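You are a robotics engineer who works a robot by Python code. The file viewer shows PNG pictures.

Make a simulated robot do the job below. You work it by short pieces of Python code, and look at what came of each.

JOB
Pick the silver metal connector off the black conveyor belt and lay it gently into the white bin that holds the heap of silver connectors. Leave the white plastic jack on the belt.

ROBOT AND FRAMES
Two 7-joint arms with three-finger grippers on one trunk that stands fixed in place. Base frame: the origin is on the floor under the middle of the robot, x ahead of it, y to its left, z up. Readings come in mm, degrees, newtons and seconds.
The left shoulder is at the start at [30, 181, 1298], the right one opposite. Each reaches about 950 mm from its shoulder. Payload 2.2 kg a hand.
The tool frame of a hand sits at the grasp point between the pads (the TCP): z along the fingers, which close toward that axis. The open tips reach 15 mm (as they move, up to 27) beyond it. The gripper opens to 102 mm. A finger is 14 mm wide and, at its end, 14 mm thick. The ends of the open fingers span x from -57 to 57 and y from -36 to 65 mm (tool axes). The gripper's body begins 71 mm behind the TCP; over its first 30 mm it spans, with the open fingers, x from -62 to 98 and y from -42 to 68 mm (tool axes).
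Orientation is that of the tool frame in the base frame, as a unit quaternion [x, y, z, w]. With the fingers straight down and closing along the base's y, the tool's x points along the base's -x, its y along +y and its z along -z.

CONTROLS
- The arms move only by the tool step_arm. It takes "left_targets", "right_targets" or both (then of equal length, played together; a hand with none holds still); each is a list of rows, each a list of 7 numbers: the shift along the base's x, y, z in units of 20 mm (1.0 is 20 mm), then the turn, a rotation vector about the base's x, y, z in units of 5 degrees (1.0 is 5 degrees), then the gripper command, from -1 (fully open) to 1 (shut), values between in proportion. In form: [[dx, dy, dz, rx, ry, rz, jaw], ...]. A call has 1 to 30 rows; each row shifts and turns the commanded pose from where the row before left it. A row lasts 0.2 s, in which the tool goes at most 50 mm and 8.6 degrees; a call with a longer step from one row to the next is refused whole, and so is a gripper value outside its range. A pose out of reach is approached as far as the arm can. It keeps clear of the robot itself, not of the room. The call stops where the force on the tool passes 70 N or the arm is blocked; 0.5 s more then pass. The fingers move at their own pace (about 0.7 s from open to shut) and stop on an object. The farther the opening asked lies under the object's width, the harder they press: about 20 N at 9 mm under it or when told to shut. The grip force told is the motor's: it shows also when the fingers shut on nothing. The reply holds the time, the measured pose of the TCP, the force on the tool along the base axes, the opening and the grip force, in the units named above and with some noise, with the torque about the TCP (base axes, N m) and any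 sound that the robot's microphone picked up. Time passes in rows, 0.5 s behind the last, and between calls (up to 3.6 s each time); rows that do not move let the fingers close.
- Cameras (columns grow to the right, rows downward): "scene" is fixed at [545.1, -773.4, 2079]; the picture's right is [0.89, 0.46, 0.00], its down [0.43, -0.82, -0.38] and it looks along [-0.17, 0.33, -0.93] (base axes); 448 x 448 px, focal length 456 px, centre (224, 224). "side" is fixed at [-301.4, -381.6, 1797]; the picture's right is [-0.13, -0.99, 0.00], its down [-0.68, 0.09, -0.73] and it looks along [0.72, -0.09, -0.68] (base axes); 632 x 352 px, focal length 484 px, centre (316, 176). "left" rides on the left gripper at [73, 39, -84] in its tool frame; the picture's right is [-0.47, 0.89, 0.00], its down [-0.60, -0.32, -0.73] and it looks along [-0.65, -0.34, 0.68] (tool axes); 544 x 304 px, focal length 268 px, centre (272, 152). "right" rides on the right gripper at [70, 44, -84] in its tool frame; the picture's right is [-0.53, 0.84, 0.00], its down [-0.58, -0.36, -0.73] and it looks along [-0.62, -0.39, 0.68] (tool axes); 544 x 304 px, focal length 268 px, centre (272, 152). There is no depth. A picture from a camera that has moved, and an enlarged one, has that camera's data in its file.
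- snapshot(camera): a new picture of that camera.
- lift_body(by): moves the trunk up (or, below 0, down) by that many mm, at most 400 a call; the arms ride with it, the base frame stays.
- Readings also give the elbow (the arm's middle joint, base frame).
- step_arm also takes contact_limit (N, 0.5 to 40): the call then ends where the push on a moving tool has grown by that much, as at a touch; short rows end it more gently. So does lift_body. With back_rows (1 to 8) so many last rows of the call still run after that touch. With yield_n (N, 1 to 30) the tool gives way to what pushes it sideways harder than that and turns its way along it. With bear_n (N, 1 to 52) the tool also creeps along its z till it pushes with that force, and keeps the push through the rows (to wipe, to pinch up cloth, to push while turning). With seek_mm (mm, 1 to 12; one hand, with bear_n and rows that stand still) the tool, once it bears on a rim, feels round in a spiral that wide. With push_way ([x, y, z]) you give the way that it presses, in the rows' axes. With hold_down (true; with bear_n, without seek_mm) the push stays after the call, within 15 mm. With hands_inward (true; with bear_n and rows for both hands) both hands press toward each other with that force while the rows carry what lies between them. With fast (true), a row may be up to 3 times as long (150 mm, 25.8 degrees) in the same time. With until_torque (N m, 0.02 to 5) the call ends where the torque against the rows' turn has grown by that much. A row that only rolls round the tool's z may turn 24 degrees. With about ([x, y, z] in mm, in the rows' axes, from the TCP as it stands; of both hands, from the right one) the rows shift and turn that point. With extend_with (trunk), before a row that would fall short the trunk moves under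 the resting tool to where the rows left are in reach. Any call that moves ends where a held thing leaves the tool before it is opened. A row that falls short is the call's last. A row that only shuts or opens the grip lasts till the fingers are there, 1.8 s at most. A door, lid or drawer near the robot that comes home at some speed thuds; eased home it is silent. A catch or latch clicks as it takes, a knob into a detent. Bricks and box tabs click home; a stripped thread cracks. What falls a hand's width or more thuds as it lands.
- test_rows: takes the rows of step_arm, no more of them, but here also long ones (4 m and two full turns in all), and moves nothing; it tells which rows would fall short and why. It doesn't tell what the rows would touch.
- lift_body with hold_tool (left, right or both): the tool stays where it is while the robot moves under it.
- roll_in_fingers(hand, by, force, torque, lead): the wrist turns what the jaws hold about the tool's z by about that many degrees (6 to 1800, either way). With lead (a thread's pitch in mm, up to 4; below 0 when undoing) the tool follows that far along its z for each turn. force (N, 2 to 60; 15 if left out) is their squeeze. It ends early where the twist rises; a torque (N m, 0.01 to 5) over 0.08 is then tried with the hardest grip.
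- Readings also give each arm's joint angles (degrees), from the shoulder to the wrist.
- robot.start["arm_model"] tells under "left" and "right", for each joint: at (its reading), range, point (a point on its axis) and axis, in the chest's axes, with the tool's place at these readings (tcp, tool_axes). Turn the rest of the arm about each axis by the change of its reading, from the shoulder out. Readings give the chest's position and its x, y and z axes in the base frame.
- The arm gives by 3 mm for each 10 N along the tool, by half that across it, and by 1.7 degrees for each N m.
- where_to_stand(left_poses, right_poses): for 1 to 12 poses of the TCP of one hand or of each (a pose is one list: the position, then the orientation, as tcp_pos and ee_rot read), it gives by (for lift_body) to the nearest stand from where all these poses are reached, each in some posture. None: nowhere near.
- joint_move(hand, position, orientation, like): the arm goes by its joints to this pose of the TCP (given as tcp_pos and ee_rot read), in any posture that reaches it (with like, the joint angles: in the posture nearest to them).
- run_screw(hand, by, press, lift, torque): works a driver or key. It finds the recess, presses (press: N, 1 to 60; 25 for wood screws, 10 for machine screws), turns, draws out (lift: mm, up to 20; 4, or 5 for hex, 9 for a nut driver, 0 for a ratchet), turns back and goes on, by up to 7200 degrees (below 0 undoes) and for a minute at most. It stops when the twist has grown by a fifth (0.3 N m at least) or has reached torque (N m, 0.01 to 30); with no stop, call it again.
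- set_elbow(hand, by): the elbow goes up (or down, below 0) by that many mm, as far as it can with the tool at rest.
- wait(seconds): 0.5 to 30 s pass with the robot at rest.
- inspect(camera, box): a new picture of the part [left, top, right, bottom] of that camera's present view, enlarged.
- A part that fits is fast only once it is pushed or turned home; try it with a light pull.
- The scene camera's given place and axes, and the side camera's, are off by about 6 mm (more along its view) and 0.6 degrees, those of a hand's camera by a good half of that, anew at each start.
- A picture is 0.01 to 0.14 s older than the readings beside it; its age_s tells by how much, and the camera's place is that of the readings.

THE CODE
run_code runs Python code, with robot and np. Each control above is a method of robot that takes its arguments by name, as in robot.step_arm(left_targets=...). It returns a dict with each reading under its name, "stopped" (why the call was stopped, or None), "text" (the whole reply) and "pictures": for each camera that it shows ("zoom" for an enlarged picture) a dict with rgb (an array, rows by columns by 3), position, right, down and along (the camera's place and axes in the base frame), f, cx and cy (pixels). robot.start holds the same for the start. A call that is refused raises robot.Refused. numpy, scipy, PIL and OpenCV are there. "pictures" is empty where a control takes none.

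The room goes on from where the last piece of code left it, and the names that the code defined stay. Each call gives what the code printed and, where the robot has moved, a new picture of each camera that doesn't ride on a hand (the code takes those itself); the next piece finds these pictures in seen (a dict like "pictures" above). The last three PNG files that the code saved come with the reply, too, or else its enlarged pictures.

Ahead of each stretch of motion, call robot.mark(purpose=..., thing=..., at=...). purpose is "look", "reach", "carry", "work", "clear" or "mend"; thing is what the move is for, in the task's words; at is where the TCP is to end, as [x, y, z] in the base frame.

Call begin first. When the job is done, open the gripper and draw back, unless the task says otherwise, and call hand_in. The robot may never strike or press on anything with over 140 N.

Request:
begin()

```text
The code runs in /workdir/runs/start0.
time_s: 0.0
left_tcp_pos: [570.9, -23.0, 1341.0]
left_ee_rot: [0.0, 1.0, 0.001, -0.001]
left_wrist_force: [0.7, 0.7, -0.2]
left_torque: [-0.01, 0.06, 0.01]
left_opening: 100.1
left_grasp_force: 0.0
left_joint angles: [-27.9, 40.8, -2.6, 70.9, -17.9, 80.9, 32.2]
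left_elbow: [265.8, 156.0, 1589.3]
right_tcp_pos: [447.0, -537.5, 1258.3]
right_ee_rot: [0.0, 1.0, 0.002, -0.001]
right_wrist_force: [0.1, 0.2, -1.1]
right_torque: [0.0, -0.01, 0.01]
right_opening: 99.7
right_grasp_force: 0.0
right_joint angles: [32.9, 12.2, 10.2, 80.2, -18.2, 67.1, -27.2]
right_elbow: [153.5, -373.5, 1592.5]
trunk travel left (down, up): [-382.0, 158.0]
chest position: [2.5, -2.6, 1296.8]
chest axes: [[1.0, -0.0004, -0.0031], [0.0004, 1.0, 0.0018], [0.0031, -0.0018, 1.0]]
at 0 s; pictures: scene, side
```

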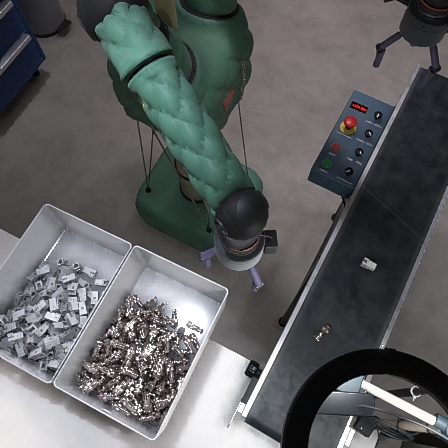

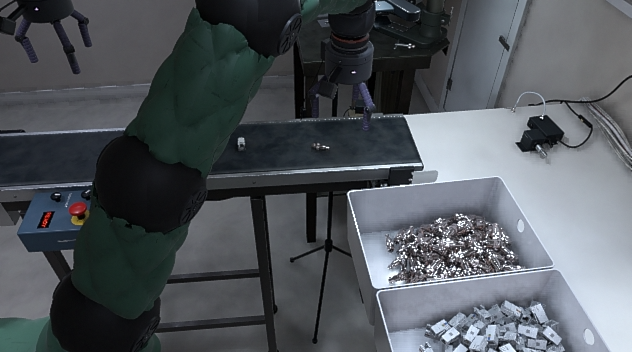

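```python
from PIL import Image
import json
print({k:(v if k not in('pictures',) else None) for k,v in robot.start.items()})
def save(p,name,scale=1):
    im=Image.fromarray(np.asarray(p['rgb']).astype(np.uint8))
    if scale!=1: im=im.resize((im.width*scale,im.height*scale),Image.LANCZOS)
    im.save(name)
def info(p): return {k:(np.round(v,4).tolist() if k!='rgb' else np.shape(v)) for k,v in p.items()}
a=robot.inspect(camera='scene',box=[290,295,360,365]); print(a['text']); za=a['pictures']['zoom']; print(info(za)); save(za,'a.png')
b=robot.inspect(camera='side',box=[280,120,360,175]); zb=b['pictures']['zoom']; print(b['text']); print(info(zb)); save(zb,'b.png')
c=robot.snapshot(camera='right'); pc=c['pictures']['right']; print(info(pc)); save(pc,'c.png',2)
```

```text
{'stopped': None, 'text': 'time_s: 0.0\nleft_tcp_pos: [570.9, -23.0, 1341.0]\nleft_ee_rot: [0.0, 1.0, 0.001, -0.001]\nleft_wrist_force: [0.7, 0.7, -0.2]\nleft_torque: [-0.01, 0.06, 0.01]\nleft_opening: 100.1\nleft_grasp_force: 0.0\nleft_joint angles: [-27.9, 40.8, -2.6, 70.9, -17.9, 80.9, 32.2]\nleft_elbow: [265.8, 156.0, 1589.3]\nright_tcp_pos: [447.0, -537.5, 1258.3]\nright_ee_rot: [0.0, 1.0, 0.002, -0.001]\nright_wrist_force: [0.1, 0.2, -1.1]\nright_torque: [0.0, -0.01, 0.01]\nright_opening: 99.7\nright_grasp_force: 0.0\nright_joint angles: [32.9, 12.2, 10.2, 80.2, -18.2, 67.1, -27.2]\nright_elbow: [153.5, -373.5, 1592.5]\ntrunk travel left (down, up): [-382.0, 158.0]\nchest position: [2.5, -2.6, 1296.8]\nchest axes: [[1.0, -0.0004, -0.0031], [0.0004, 1.0, 0.0018], [0.0031, -0.0018, 1.0]]', 'time_s': 0.0, 'left_tcp_pos': [570.9, -23.0, 1341.0], 'left_ee_rot': [0.0, 1.0, 0.001, -0.001], 'left_wrist_force': [0.7, 0.7, -0.2], 'left_torque': [-0.01, 0.06, 0.01], 'left_opening': 100.1, 'left_grasp_force':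 0.0, 'left_joint angles': [-27.9, 40.8, -2.6, 70.9, -17.9, 80.9, 32.2], 'left_elbow': [265.8, 156.0, 1589.3], 'right_tcp_pos': [447.0, -537.5, 1258.3], 'right_ee_rot': [0.0, 1.0, 0.002, -0.001], 'right_wrist_force': [0.1, 0.2, -1.1], 'right_torque': [0.0, -0.01, 0.01], 'right_opening': 99.7, 'right_grasp_force': 0.0, 'right_joint angles': [32.9, 12.2, 10.2, 80.2, -18.2, 67.1, -27.2], 'right_elbow': [153.5, -373.5, 1592.5], 'trunk travel left (down, up)': [-382.0, 158.0], 'chest position': [2.5, -2.6, 1296.8], 'chest axes': [[1.0, -0.0004, -0.0031], [0.0004, 1.0, 0.0018], [0.0031, -0.0018, 1.0]], 'pictures': None, 'arm_model': {'left': {'at': [-27.88, 40.77, -2.63, 70.91, -17.9, 80.95, 32.23], 'range': [[-129.0, 129.0], [-84.0, 118.0], [-26.0, 95.0], [2.0, 147.0], [-164.0, 164.0], [-115.0, 115.0], [-172.0, 172.0]], 'point': [[26.5, 125.8, -156.1], [26.0, 183.5, 1.1], [133.6, 178.7, 154.2], [261.9, 157.5, 294.2], [365.2, 106.1, 313.2], [561.6, -17.8, 277.6], [562.0, -18.0, 207.6]], 'axis': [[-0.0029, 0.3446, 0.9388], [0.4685, 0.8298, -0.3031], [0.4685, 0.8298, -0.3031], [0.4685, 0.8298, -0.3031], [-0.836, 0.5274, 0.1517], [0.5336, 0.8457, 0.0006], [-0.0052, 0.0025, 1.0]], 'slides': [False, False, False, False, False, False, False], 'tcp': [562.8, -18.4, 49.1], 'tool_axes': [[-1.0, 0.0004, -0.0052], [0.0004, 1.0, -0.0025], [0.0052, -0.0025, -1.0]]}, 'right': {'at': [32.85, 12.2, 10.23, 80.19, -18.18, 67.13, -27.24], 'range': [[-129.0, 129.0], [-84.0, 118.0], [-26.0, 95.0], [2.0, 147.0], [-164.0, 164.0], [-115.0, 115.0], [-172.0, 172.0]], 'point': [[26.5, -121.8, -155.7], [26.0, -178.9, 1.7], [58.7, -261.6, 166.5], [147.9, -370.0, 296.1], [245.5, -433.7, 287.0], [438.5, -533.1, 196.9], [438.8, -533.3, 126.9]], 'axis': [[0.0029, 0.3412, -0.94], [0.5416, 0.7896, 0.2883], [0.5416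, 0.7896, 0.2883], [0.5416, 0.7896, 0.2883], [0.821, -0.4231, -0.3835], [0.4581, 0.8889, 0.0001], [0.0051, -0.0025, -1.0]], 'slides': [False, False, False, False, False, False, False], 'tcp': [439.6, -533.7, -31.6], 'tool_axes': [[-1.0, 0.0004, -0.0051], [0.0004, 1.0, -0.0025], [0.0051, -0.0025, -1.0]]}}}
6.40 times; it has an f, cx and cy of its own
{'position': [545.1, -773.4, 2079.0], 'right': [0.8882, 0.4594, 0.0], 'down': [0.4258, -0.8232, -0.3756], 'along': [-0.1725, 0.3336, -0.9268], 'f': 2918.6, 'cx': -422.4, 'cy': -454.4, 'age_s': 0.106, 'rgb': (448, 448, 3)}
6.40 times; it has an f, cx and cy of its own
{'position': [-301.4, -381.6, 1797.0], 'right': [-0.1251, -0.9921, 0.0], 'down': [-0.6788, 0.0856, -0.7293], 'along': [0.7236, -0.0912, -0.6842], 'f': 3094.8, 'cx': 290.4, 'cy': 358.4, 'age_s': 0.05, 'rgb': (352, 632, 3)}
{'position': [377.2, -494.1, 1343.7], 'right': [0.5349, 0.8449, 0.0008], 'down': [0.5768, -0.3659, 0.7304], 'along': [0.6173, -0.3903, -0.6831], 'f': 268.2, 'cx': 272.0, 'cy': 152.0, 'age_s': 0.033, 'rgb': (304, 544, 3)}
at 0 s; pictures: a.png, b.png, c.png
```

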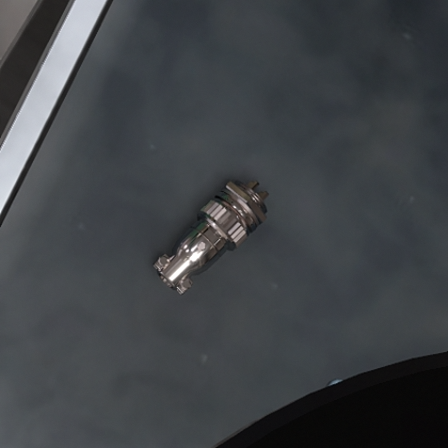

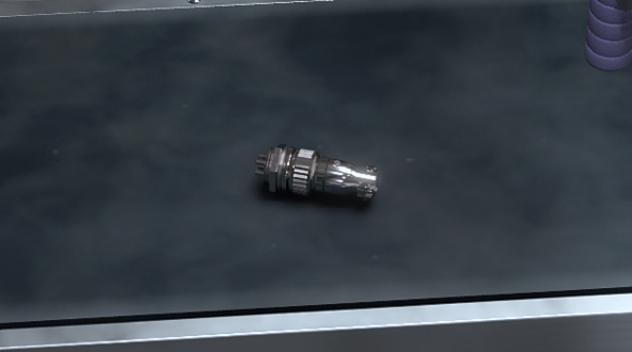

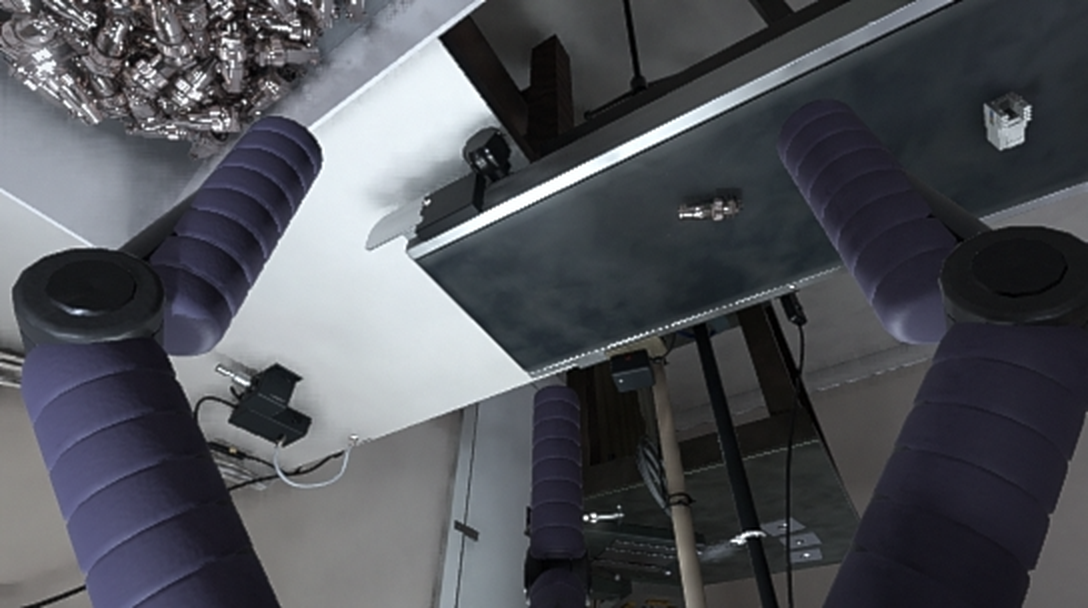

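```python
def ray(p,u,v):
    d=np.array(p['along'])+np.array(p['right'])*(u-p['cx'])/p['f']+np.array(p['down'])*(v-p['cy'])/p['f']
    return np.array(p['position'],float),d/np.linalg.norm(d)
def tri(*rs):
    A=np.zeros((3,3));b=np.zeros(3)
    for o,d in rs:
        M=np.eye(3)-np.outer(d,d);A+=M;b+=M@o
    x=np.linalg.solve(A,b)
    return x,[round(float(np.linalg.norm(np.cross(x-o,d))),1) for o,d in rs]
def onz(r,z):
    o,d=r;return o+d*(z-o[2])/d[2]
def proj(p,X):
    d=np.array(X,float)-np.array(p['position'])
    z=d@np.array(p['along'])
    return p['cx']+p['f']*(d@np.array(p['right']))/z,p['cy']+p['f']*(d@np.array(p['down']))/z
np.set_printoptions(precision=2,suppress=True)
print('pins',tri(ray(za,262,188),ray(zb,256,165),ray(pc,741/2,205/2)))
print('tail',tri(ray(za,168,279),ray(zb,380,183),ray(pc,679/2,212/2)))
print('knurl',tri(ray(za,224,222),ray(zb,302,171),ray(pc,717/2,208/2)))
print('knurl2',tri(ray(za,224,222),ray(zb,302,171)))
a=robot.inspect(camera='scene',box=[300,80,410,200]); save(a['pictures']['zoom'],'a.png')
a=robot.inspect(camera='scene',box=[40,235,250,445]); zbin=a['pictures']['zoom'];save(zbin,'b.png',2)
a=robot.inspect(camera='side',box=[335,165,575,305]); zbin2=a['pictures']['zoom'];save(zbin2,'c.png',2)
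```

```text
pins (array([ 686.24, -493.84,  980.58]), [3.4, 4.9, 6.9])
tail (array([ 667.13, -541.11,  980.86]), [3.9, 3.7, 5.0])
knurl (array([ 678.17, -511.9 ,  981.71]), [3.1, 4.5, 6.4])
knurl2 (array([ 678.22, -508.78,  977.23]), [1.2, 1.2])
at 0 s; pictures: a.png, b.png, c.png
```

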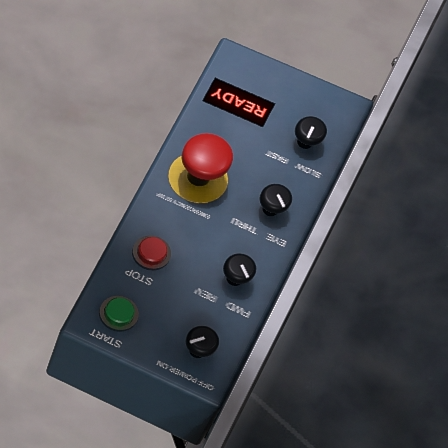

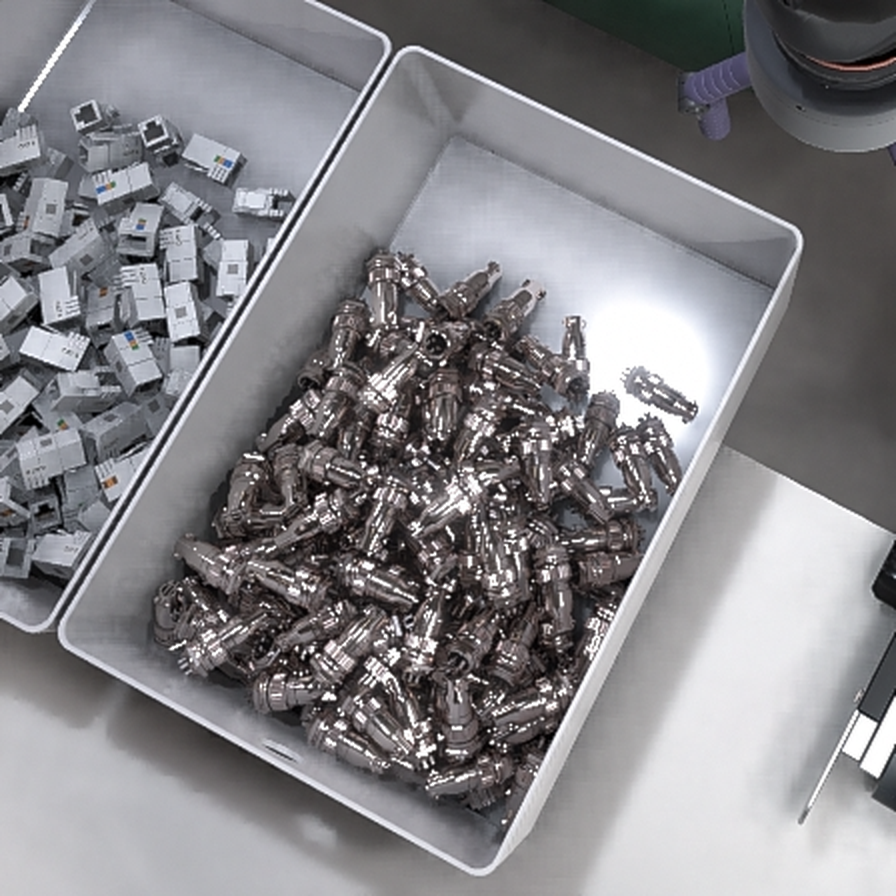

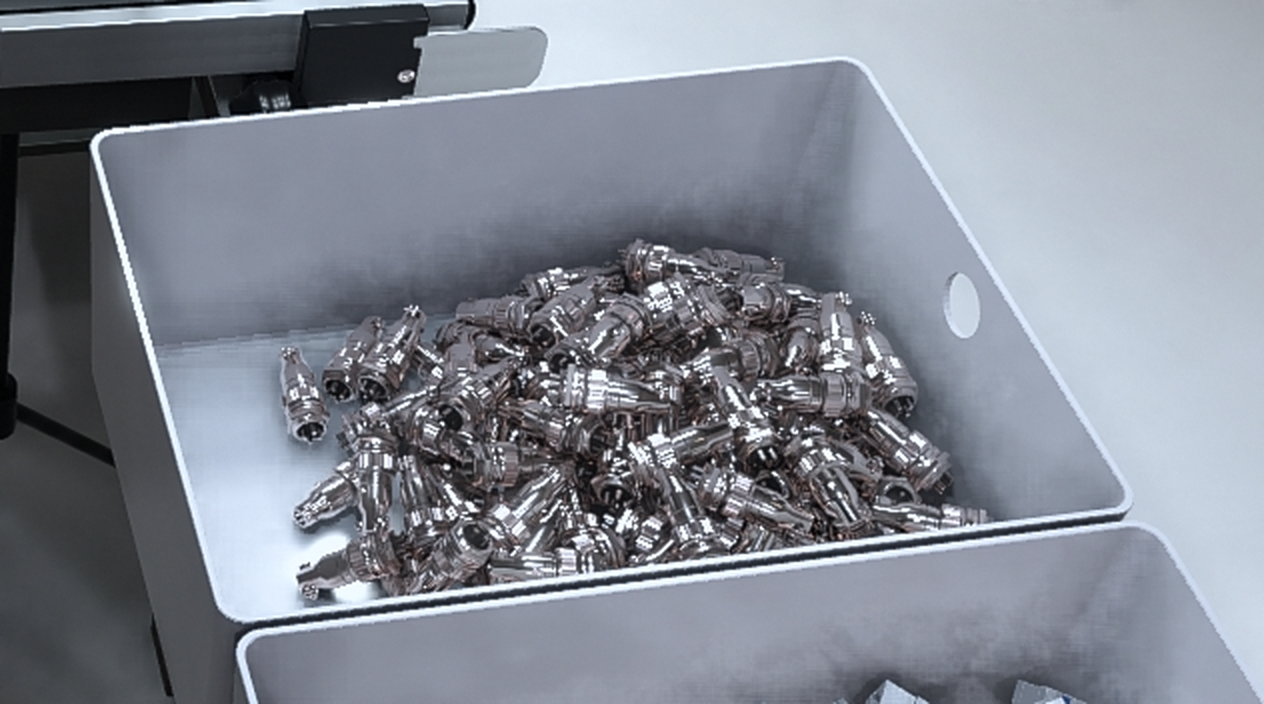

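```python
def T(p,q): return tri(ray(zbin,p[0]/2,p[1]/2),ray(zbin2,q[0]/2,q[1]/2))
for n,p,q in [('A',(405,48),(230,618)),('B',(800,234),(98,137)),('C',(487,872),(855,60)),('D',(61,638),(1130,508)),('lone conn',(660,393),(302,395)),('lone tail',(692,413),(290,352)),('lone pins',(628,377),(311,434)),('floorB',(778,288),(160,350)),('conn tail',(574,320),(298,518)),('t2',(533,286),(303,582))]:
    print(n,T(p,q))
a=robot.inspect(camera='scene',box=[100,270,220,390]); zh=a['pictures']['zoom'];save(zh,'a.png',2)
a=robot.inspect(camera='side',box=[375,200,525,290]); zh2=a['pictures']['zoom'];save(zh2,'b.png',2)
a=robot.inspect(camera='right',box=[310,75,400,130]); zc=a['pictures']['zoom'];save(zc,'c.png',2)
```

```text
A (array([ 187.58, -551.01, 1041.34]), [1.3, 1.3])
B (array([ 434.59, -545.13, 1044.69]), [1.9, 1.9])
C (array([ 442.93, -893.72, 1041.73]), [2.7, 2.7])
D (array([ 196.02, -901.05, 1037.  ]), [2.9, 2.9])
lone conn (array([ 389.74, -639.25,  907.64]), [2.6, 2.6])
lone tail (array([ 413.03, -640.01,  910.35]), [1.4, 1.4])
lone pins (array([ 368.16, -639.04,  905.71]), [2.1, 2.1])
floorB (array([ 419.71, -565.14,  921.68]), [14.9, 14.9])
conn tail (array([ 322.89, -623.18,  905.25]), [1.1, 1.1])
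t2 (array([ 290.09, -617.06,  904.7 ]), [1.6, 1.6])
at 0 s; pictures: a.png, b.png, c.png
```

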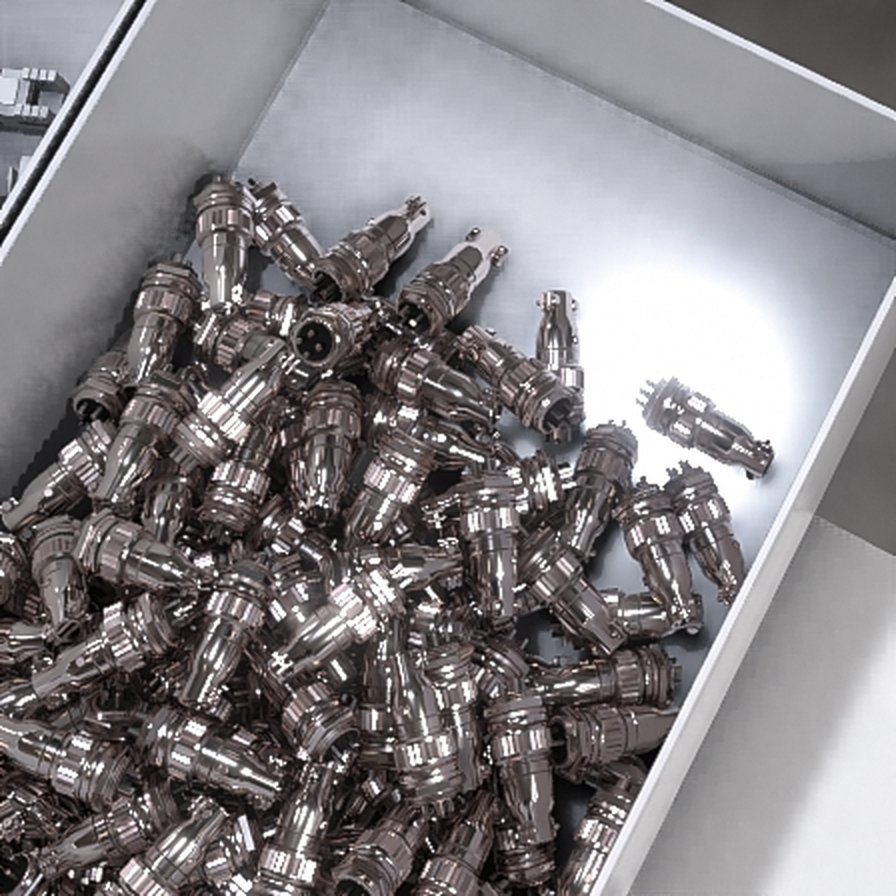

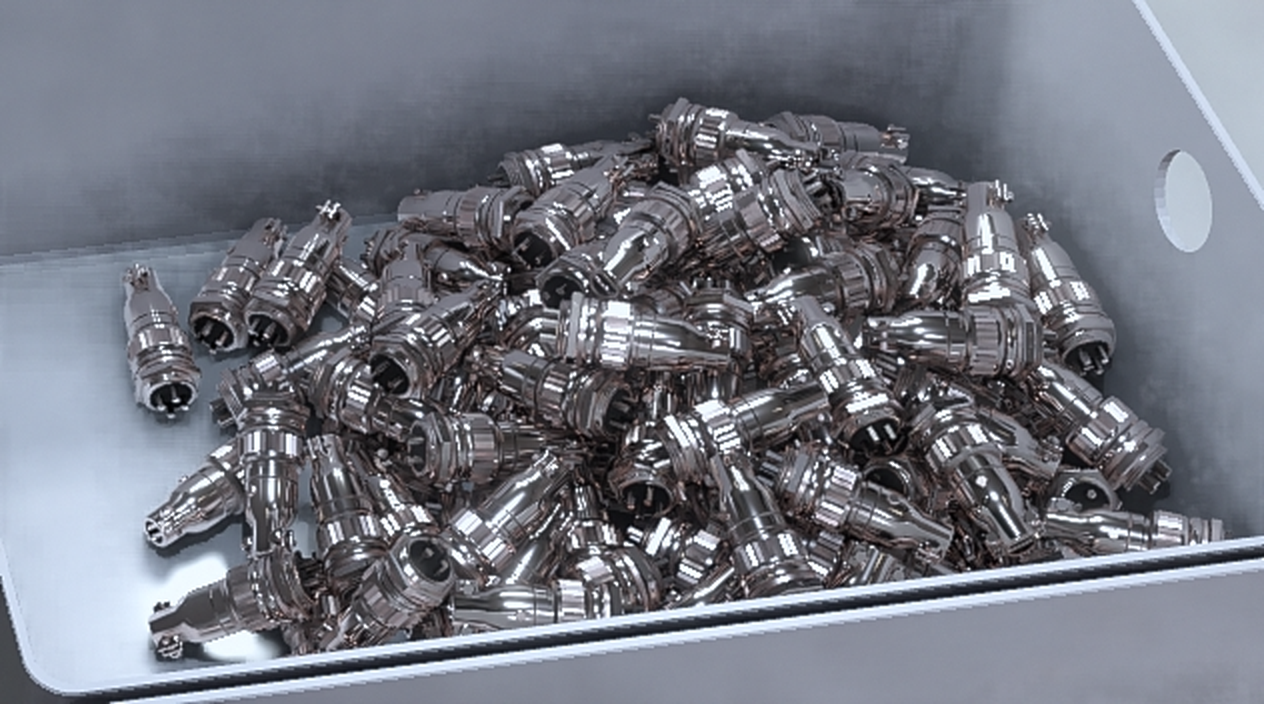

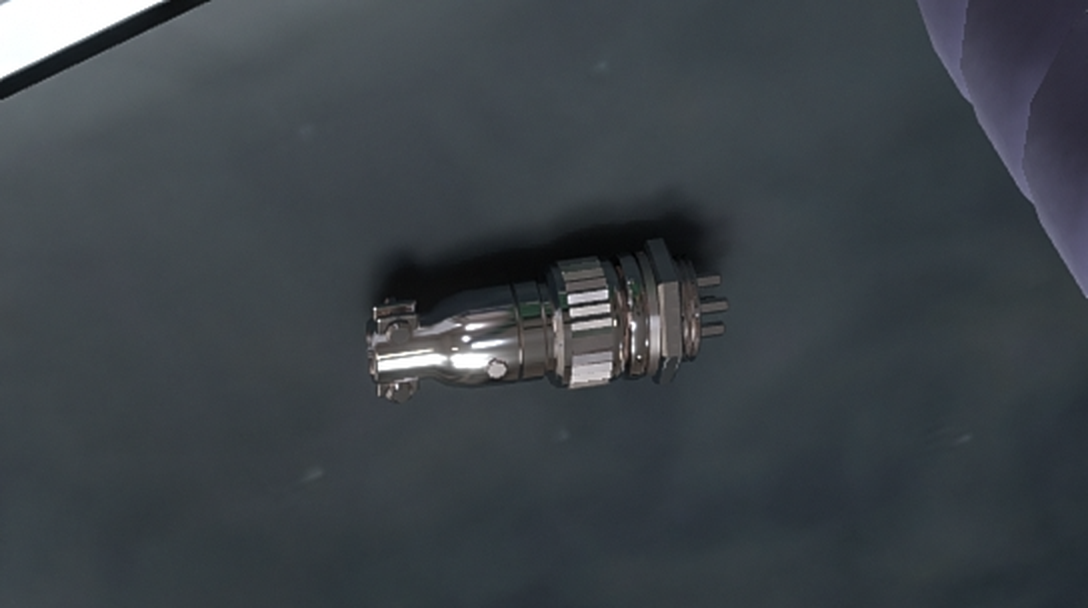

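```python
import cv2
def ortho(p,z,x0,x1,y0,y1,s=4,grid=20):
    # top view: columns = +x, rows = -y
    xs=np.arange(x0,x1,1/s);ys=np.arange(y1,y0,-1/s)
    X,Y=np.meshgrid(xs,ys);P=np.stack([X,Y,np.full_like(X,z)],-1)-np.array(p['position'])
    d=P@np.array(p['along']);u=p['cx']+p['f']*(P@np.array(p['right']))/d;v=p['cy']+p['f']*(P@np.array(p['down']))/d
    im=cv2.remap(np.asarray(p['rgb']).astype(np.uint8),(u-.5).astype(np.float32),(v-.5).astype(np.float32),cv2.INTER_CUBIC)
    for x in range(int(np.ceil(x0/grid)*grid),int(x1),grid):
        c=int((x-x0)*s);cv2.line(im,(c,0),(c,im.shape[0]),(0,200,0),1);cv2.putText(im,str(x),(c+2,12),0,.4,(255,0,0),1)
    for y in range(int(np.ceil(y0/grid)*grid),int(y1),grid):
        r=int((y1-y)*s);cv2.line(im,(0,r),(im.shape[1],r),(0,200,0),1);cv2.putText(im,str(y),(2,r-2),0,.4,(255,0,0),1)
    return im
Image.fromarray(ortho(zbin,903,180,460,-740,-520)).save('a.png')
a=robot.inspect(camera='side',box=[270,0,420,140]); zg=a['pictures']['zoom'];save(zg,'b.png',2);print(info(zg))
a=robot.inspect(camera='scene',box=[185,185,300,300]); zg2=a['pictures']['zoom'];save(zg2,'c.png',2)
tcp=np.array(robot.start['right_tcp_pos'])
for h in (-15,0,71,100,130,160): print(h,np.array(proj(zg,tcp+[0,0,h]))*2,np.array(proj(zg,tcp+[0,43,h]))*2,np.array(proj(zg2,tcp+[0,0,h]))*2)
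```

```text
{'position': [-301.4, -381.6, 1797.0], 'right': [-0.1251, -0.9921, 0.0], 'down': [-0.6788, 0.0856, -0.7293], 'along': [0.7236, -0.0912, -0.6842], 'f': 1215.8, 'cx': 243.1, 'cy': 442.5, 'age_s': 0.05, 'rgb': (352, 632, 3)}
-15 [645.02 579.18] [534.23 587.5 ] [390.53 621.99]
0 [646.78 547.  ] [534.77 555.29] [391.94 603.77]
71 [655.69 384.48] [537.47 392.5 ] [399.27 508.88]
100 [659.62 312.8 ] [538.67 320.67] [402.63 465.41]
130 [663.88 235.05] [539.96 242.75] [406.37 417.1 ]
160 [668.36 153.39] [541.32 160.89] [410.4 365. ]
at 0 s; pictures: a.png, b.png, c.png
```

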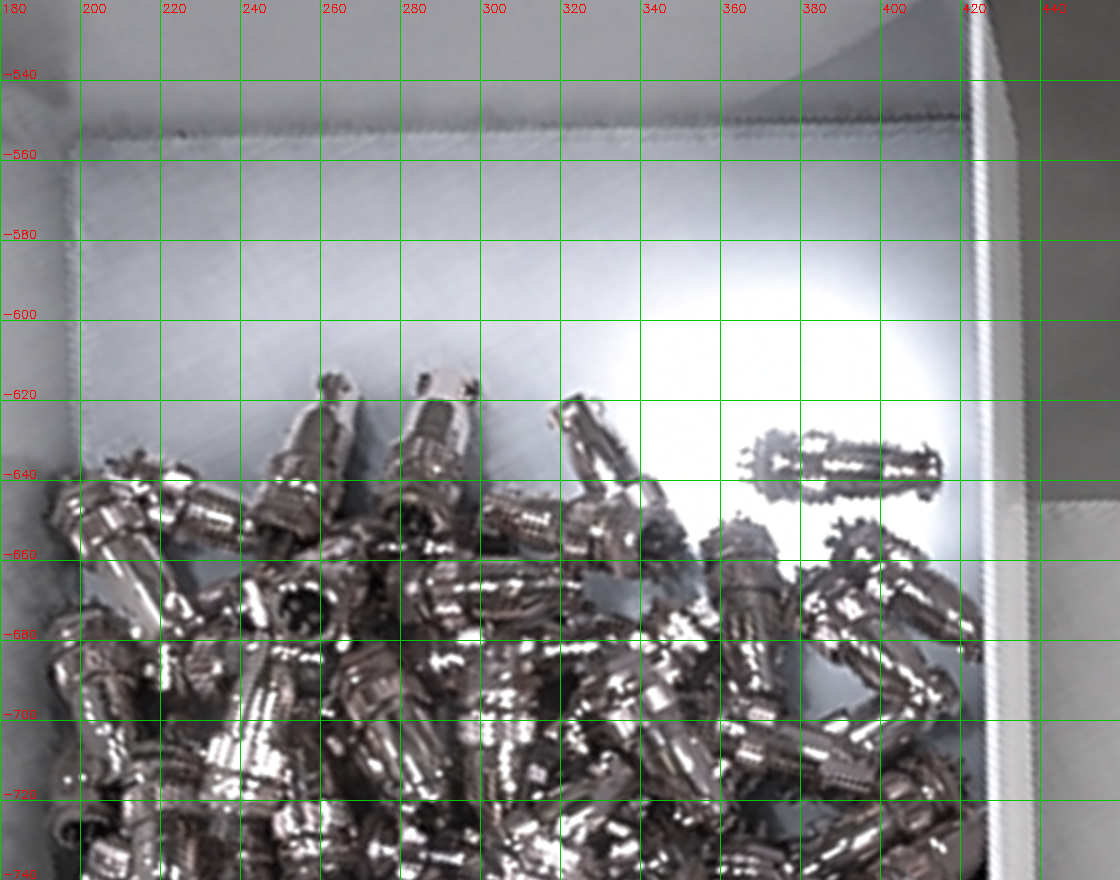

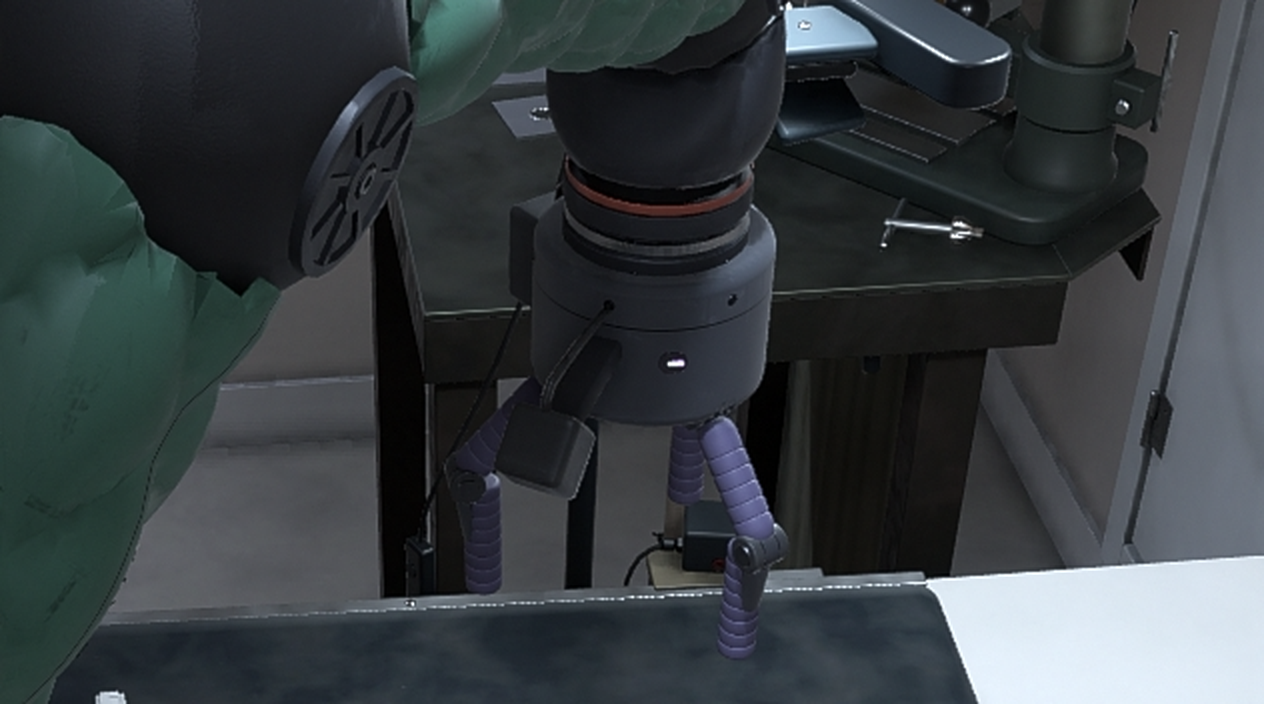

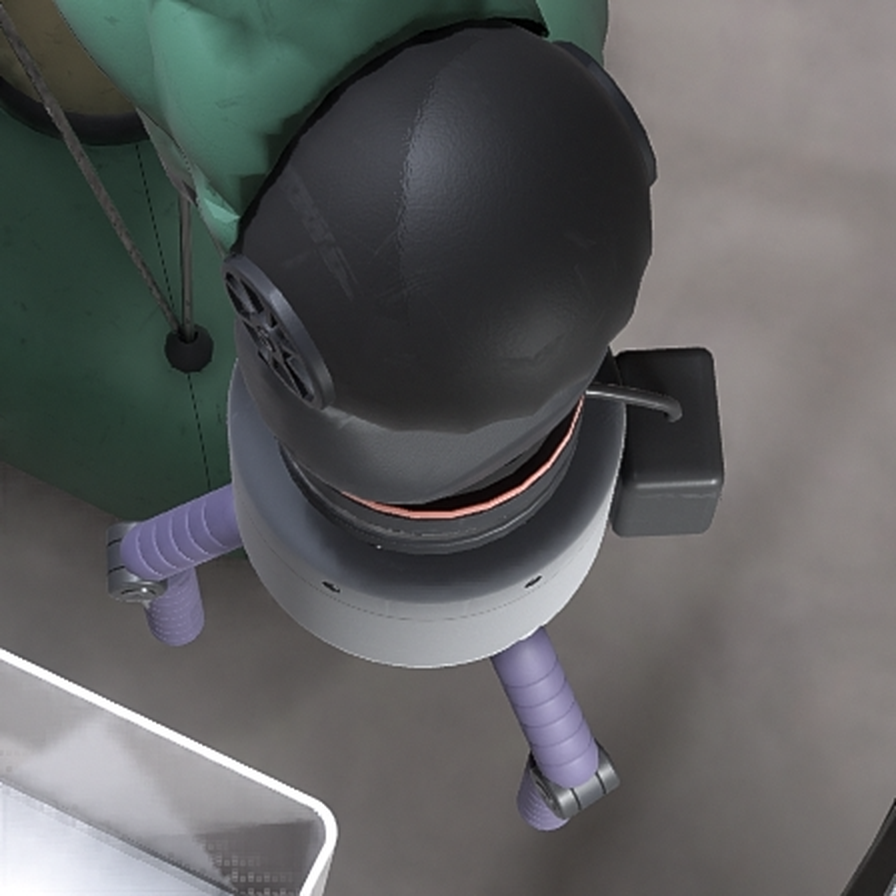

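```python
from scipy.spatial.transform import Rotation as Ro, Slerp
R0=Ro.from_quat([0,1,0,0])
def ori(psi,tiltx=0): return Ro.from_euler('x',tiltx,degrees=True)*Ro.from_euler('z',psi,degrees=True)*R0
def jaw(w): return float(np.clip(1-2*w/102,-1,1))
def rows_from(P,Rs,J):
    out=[]
    for i in range(1,len(P)):
        out.append([*((P[i]-P[i-1])/20),*((Rs[i]*Rs[i-1].inv()).as_rotvec(degrees=True)/5),J[i]])
    return [[float(v) for v in r] for r in out]
def ease(t): t=np.clip(t,0,1);return t*t*(3-2*t)
def bez(C,t):
    C=[np.array(c,float) for c in C]
    while len(C)>1: C=[a*(1-t)+b*t for a,b in zip(C[:-1],C[1:])]
    return C[0]
def path(C,Ra,Rb,j0,j1,n,rot=(0,1),jw=(0,1)):
    tt=np.linspace(0,1,400);Q=np.array([bez(C,t) for t in tt]);L=np.r_[0,np.cumsum(np.linalg.norm(np.diff(Q,axis=0),axis=1))]
    ts=np.linspace(0,1,n+1);s=ease(ts)*L[-1]
    P=np.stack([np.interp(s,L,Q[:,k]) for k in range(3)],1)
    sl=Slerp([0,1],Ro.concatenate([Ra,Rb]))
    Rs=[sl(float(ease((t-rot[0])/(rot[1]-rot[0])))) for t in ts]
    J=[j0+(j1-j0)*float(np.clip((t-jw[0])/(jw[1]-jw[0]),0,1)) for t in ts]
    return P,Rs,J
for z in (976,980,984):
    a=onz(ray(zc,370/2,352/2),z);b=onz(ray(zc,698/2,309/2),z);print(z,a,b,np.linalg.norm(b-a),np.degrees(np.arctan2(*(b-a)[[1,0]])))
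p0=np.array(robot.start['right_tcp_pos']);r0=Ro.from_quat(robot.start['right_ee_rot'])
P=[p0,np.array([671,-518,1060.]),np.array([671,-518,997.]),np.array([620,-530,1110.]),np.array([355,-620,1110.]),np.array([355,-597,925.])]
Rs=[r0,ori(8),ori(8),ori(20),ori(120,10),ori(120,10)]
print(ori(120,10).apply([0,0,1]))
print(robot.test_rows(right_targets=rows_from(P,Rs,[0]*6))['text'])
l=robot.snapshot(camera='left');pl=l['pictures']['left'];save(pl,'a.png',2);print(proj(pl,[676,-518,980]))
```

```text
976 [ 675.75 -547.38  976.  ] [ 694.8 -502.2  976. ] 49.0283312168981 67.14230382794632
980 [ 672.51 -546.8   980.  ] [ 691.34 -502.11  980.  ] 48.49497977586565 67.1423038279463
984 [ 669.26 -546.22  984.  ] [ 687.89 -502.02  984.  ] 47.96162833483336 67.14230382794634
[ 0.    0.17 -0.98]
every row is in reach
(np.float64(98.5837889286469), np.float64(129.93821757186797))
at 0 s; pictures: scene, side, a.png
```

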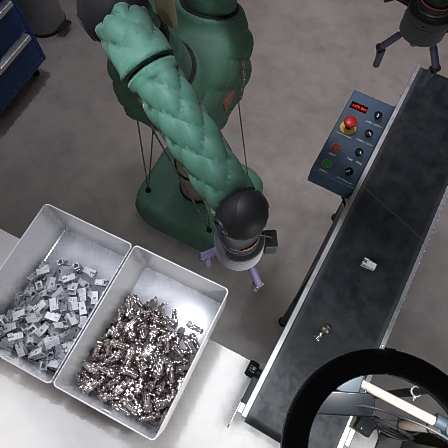

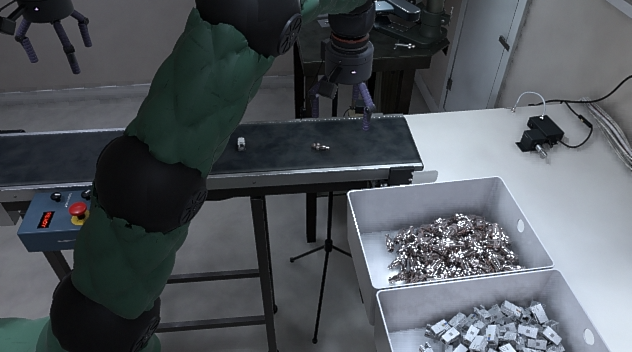

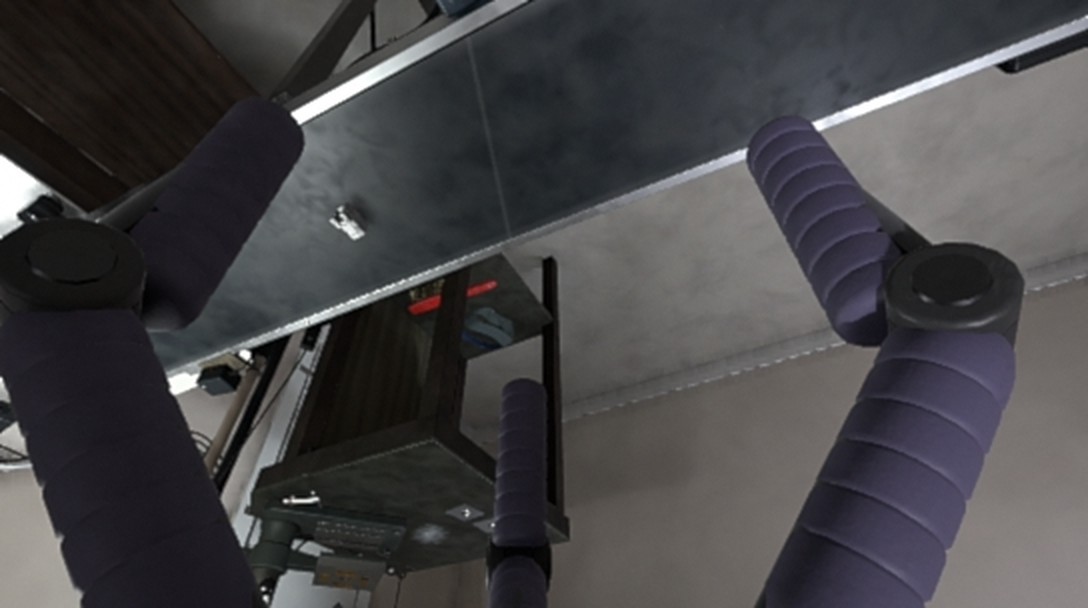

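```python
robot.mark(purpose='reach',thing='silver metal connector',at=[673,-519,998])
pre=np.array([673,-519,1045.])
P,Rs,J=path([p0,[660,-520,1170],pre],r0,ori(7),-1,jaw(56),14,jw=(0.2,0.8))
r=robot.step_arm(right_targets=rows_from(P,Rs,J));print(r['text'])
cmdP,cmdR,cmdJ=P[-1],Rs[-1],J[-1]
c=robot.snapshot(camera='right');p1=c['pictures']['right'];save(p1,'a.png',2);print(info(p1))
u,v=proj(p1,[678,-521,980]);print(u,v)
a=robot.inspect(camera='right',box=[int(u-80),max(0,int(v-45)),int(u+80),max(0,int(v-45))+90]);z1=a['pictures']['zoom'];save(z1,'b.png',2)
a=robot.inspect(camera='side',box=[260,90,380,170]);zs1=a['pictures']['zoom'];save(zs1,'c.png',2)
```

```text
time_s: 3.6
left_tcp_pos: [570.9, -23.0, 1341.0]
left_ee_rot: [0.001, 1.0, 0.001, -0.001]
left_wrist_force: [-0.8, 0.7, 0.3]
left_torque: [-0.01, -0.01, 0.03]
left_opening: 100.1
left_grasp_force: 0.1
left_joint angles: [-28.0, 40.6, -2.6, 71.1, -17.9, 81.0, 32.3]
left_elbow: [267.8, 153.9, 1590.9]
right_tcp_pos: [677.5, -520.0, 1043.3]
right_ee_rot: [-0.061, 0.998, 0.001, -0.001]
right_wrist_force: [0.5, 0.5, -0.1]
right_torque: [0.0, 0.0, 0.01]
right_opening: 54.8
right_grasp_force: 0.1
right_joint angles: [26.7, 77.4, -6.5, 20.4, -18.2, 79.6, -31.8]
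right_elbow: [363.2, -363.8, 1303.9]
right joints allow a turn about the tool's z of: [200.0, -140.0]
trunk travel left (down, up): [-382.0, 158.0]
chest position: [5.5, -1.6, 1295.9]
chest axes: [[1.0, 0.0, -0.0039], [0.0, 1.0, 0.0017], [0.0039, -0.0017, 1.0]]
{'position': [602.2, -485.2, 1128.7], 'right': [0.4291, 0.9033, -0.0006], 'down': [0.6172, -0.2927, 0.7303], 'along': [0.6595, -0.3137, -0.683], 'f': 268.2, 'cx': 272.0, 'cy': 152.0, 'age_s': 0.032, 'rgb': (304, 544, 3)}
272.45615332738754 67.4236602473506
at 4 s; pictures: scene, side, a.png, b.png, c.png
```

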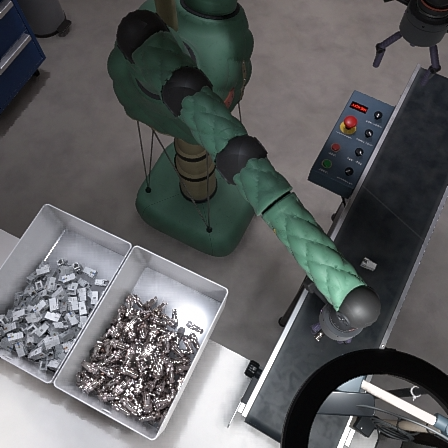

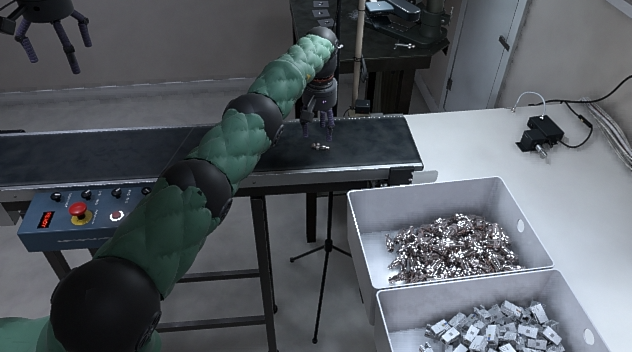

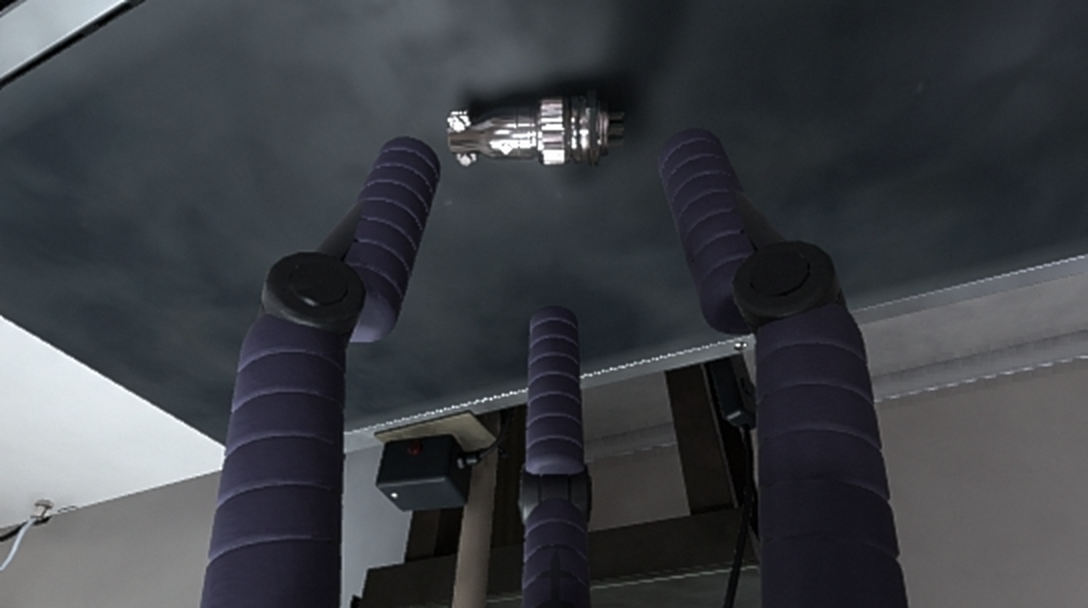

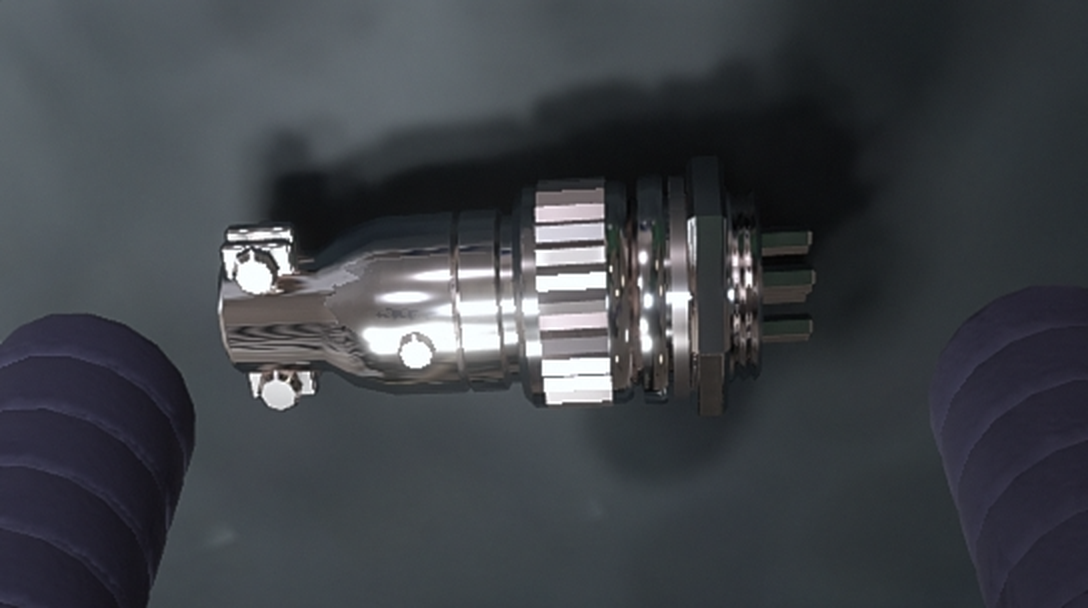

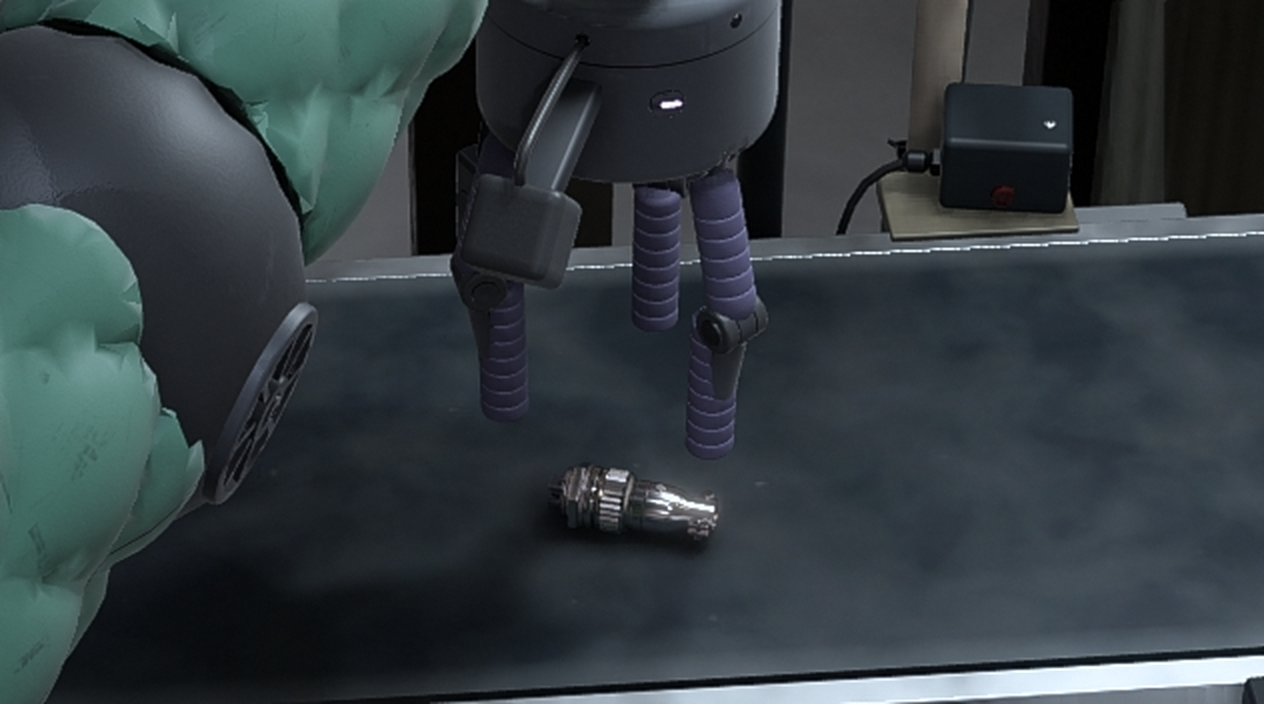

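```python
from scipy.optimize import least_squares
t1=np.array(r['right_tcp_pos']);r1=Ro.from_quat(r['right_ee_rot'])
def adj(p,kind,x,Rt=None):
    i={'hand':0,'side':6,'scene':12}[kind];dp=x[i:i+3];dr=x[i+3:i+6]
    if kind=='hand': dp=Rt.apply(dp);dr=Rt.apply(dr)
    Rr=Ro.from_rotvec(dr,degrees=True);q=dict(p)
    q['position']=np.array(p['position'])+dp
    for k in('right','down','along'): q[k]=Rr.apply(p[k])
    return q
cams={'zc':(zc,'hand',r0,2),'pc':(pc,'hand',r0,2),'z1':(z1,'hand',r1,2),'p1':(p1,'hand',r1,2),'zb':(zb,'side',None,1),'zs1':(zs1,'side',None,2),'zg':(zg,'side',None,2),'za':(za,'scene',None,1),'zg2':(zg2,'scene',None,2),'zbin':(zbin,'scene',None,2),'zbin2':(zbin2,'side',None,2)}
feat={'set':{'z1':(415,351),'zc':(497,368),'za':(201,246)},
'cs1':{'z1':(255,275),'zc':(398,333)},'cs2':{'z1':(279,392),'zc':(399,390)},
'knurl':{'z1':(574,291),'zc':(586,323),'za':(224,222),'zb':(302,171),'zs1':(613,499)},
'tail':{'z1':(226,310),'zc':(371,352),'za':(168,279),'zb':(378,184)},
'pins':{'z1':(813,283),'zc':(724,305)},
'hex':{'z1':(708,286),'zc':(664,311)},
's1':{'z1':(218,540),'zc':(312,473),'zs1':(760,483),'zb':(409,159),'za':(204,358)},
's2':{'z1':(595,511),'zc':(563,434),'za':(275,286)},
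's3':{'p1':(920,87),'zc':(963,438),'zb':(185,105)},
's4':{'zc':(600,66),'zb':(273,245)},
's5':{'zc':(305,131),'zb':(375,257),'za':(152,147)}}
for n,p,q in [('A',(405,48),(230,618)),('B',(800,234),(98,137)),('C',(487,872),(855,60)),('D',(61,638),(1130,508)),('lone',(660,393),(302,395)),('ct',(574,320),(298,518)),('t2',(533,286),(303,582))]:
    feat[n]={'zbin':p,'zbin2':q}
tips=[(0,-30,'pc',(279,158)),(0,210,'pc',(556,408)),(0,90,'pc',(820,138)),(0,90,'zg',(483,577)),(0,210,'zg',(686,487)),(0,-30,'zg',(737,641)),(0,-30,'zg2',(176,618)),(0,210,'zg2',(543,803)),
(1,-30,'p1',(409,166)),(1,210,'p1',(553,329)),(1,90,'p1',(689,158)),(1,90,'zs1',(505,399)),(1,210,'zs1',(655,309)),(1,-30,'zs1',(710,437))]
names=list(feat)
X0=[tri(*[ray(cams[c][0],uv[0]/cams[c][3],uv[1]/cams[c][3]) for c,uv in feat[n].items()])[0] for n in names]
def res(x):
    C={k:adj(v[0],v[1],x,v[2]) for k,v in cams.items()};out=[]
    def e(c,uv,X,s):
        o,d=ray(C[c],uv[0]/cams[c][3],uv[1]/cams[c][3]);out.extend(np.cross(X-o,d)/s)
    for i,n in enumerate(names):
        for c,uv in feat[n].items(): e(c,uv,x[22+3*i:25+3*i],1.5 if 'bin' in c else .4)
    for k,a,c,uv in tips:
        Rr,zz=x[18+2*k:20+2*k];X=(p0,t1)[k]+(r0,r1)[k].apply([Rr*np.cos(np.radians(a)),Rr*np.sin(np.radians(a)),zz]);e(c,uv,X,.8)
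    out.extend(x[:18]/np.array([2.5]*3+[.3]*3+[6]*3+[.5]*3+[6]*3+[.5]*3))
    out.extend((x[18:22]-[57,9,34.4,19])/np.array([1,1.5,1.5,4]))
    return np.array(out)
sol=least_squares(res,np.r_[np.zeros(18),57,9,34.4,19,np.ravel(X0)]);xs=sol.x
print(sol.cost,len(sol.fun));print(xs[:18].reshape(3,6),xs[18:22])
F={n:xs[22+3*i:25+3*i] for i,n in enumerate(names)}
for n in names: print(n,F[n])
d=F['pins']-F['tail'];print(np.linalg.norm(d),np.degrees(np.arctan2(d[1],d[0])))
a=robot.inspect(camera='right',box=[170,55,240,110]);save(a['pictures']['zoom'],'a.png',1)
a=robot.inspect(camera='right',box=[240,145,310,190]);save(a['pictures']['zoom'],'b.png',1)
```

```text
3097.6335873834587 214
[[ -0.44  -5.84   4.31  -0.94  -0.52  -1.05]
 [ 45.65 -21.   -31.71   2.2   -0.75  -1.16]
 [-34.96  39.77 -69.68  -1.6   -2.08   1.4 ]] [54.73  2.49 33.68  9.29]
set [ 660.17 -525.5  1011.15]
cs1 [ 654.51 -534.04 1004.18]
cs2 [ 663.09 -537.17 1005.21]
knurl [ 663.25 -512.72 1008.51]
tail [ 655.96 -539.6  1003.06]
pins [ 665.23 -495.57 1015.02]
hex [ 663.06 -502.4  1013.84]
s1 [ 678.73 -555.7   995.17]
s2 [ 689.05 -522.62  996.67]
s3 [ 640.79 -469.84 1072.51]
s4 [ 626.9  -495.34 1005.08]
s5 [ 622.19 -523.6  1003.38]
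A [ 215.75 -555.31 1040.83]
B [ 441.13 -548.82 1059.66]
C [ 452.52 -876.01 1037.03]
D [ 222.01 -886.62 1020.81]
lone [ 406.02 -635.83  917.13]
ct [ 344.31 -621.19  911.87]
t2 [ 313.97 -615.66  909.45]
46.552485701254255 78.1150656952052
at 4 s; pictures: a.png, b.png
```

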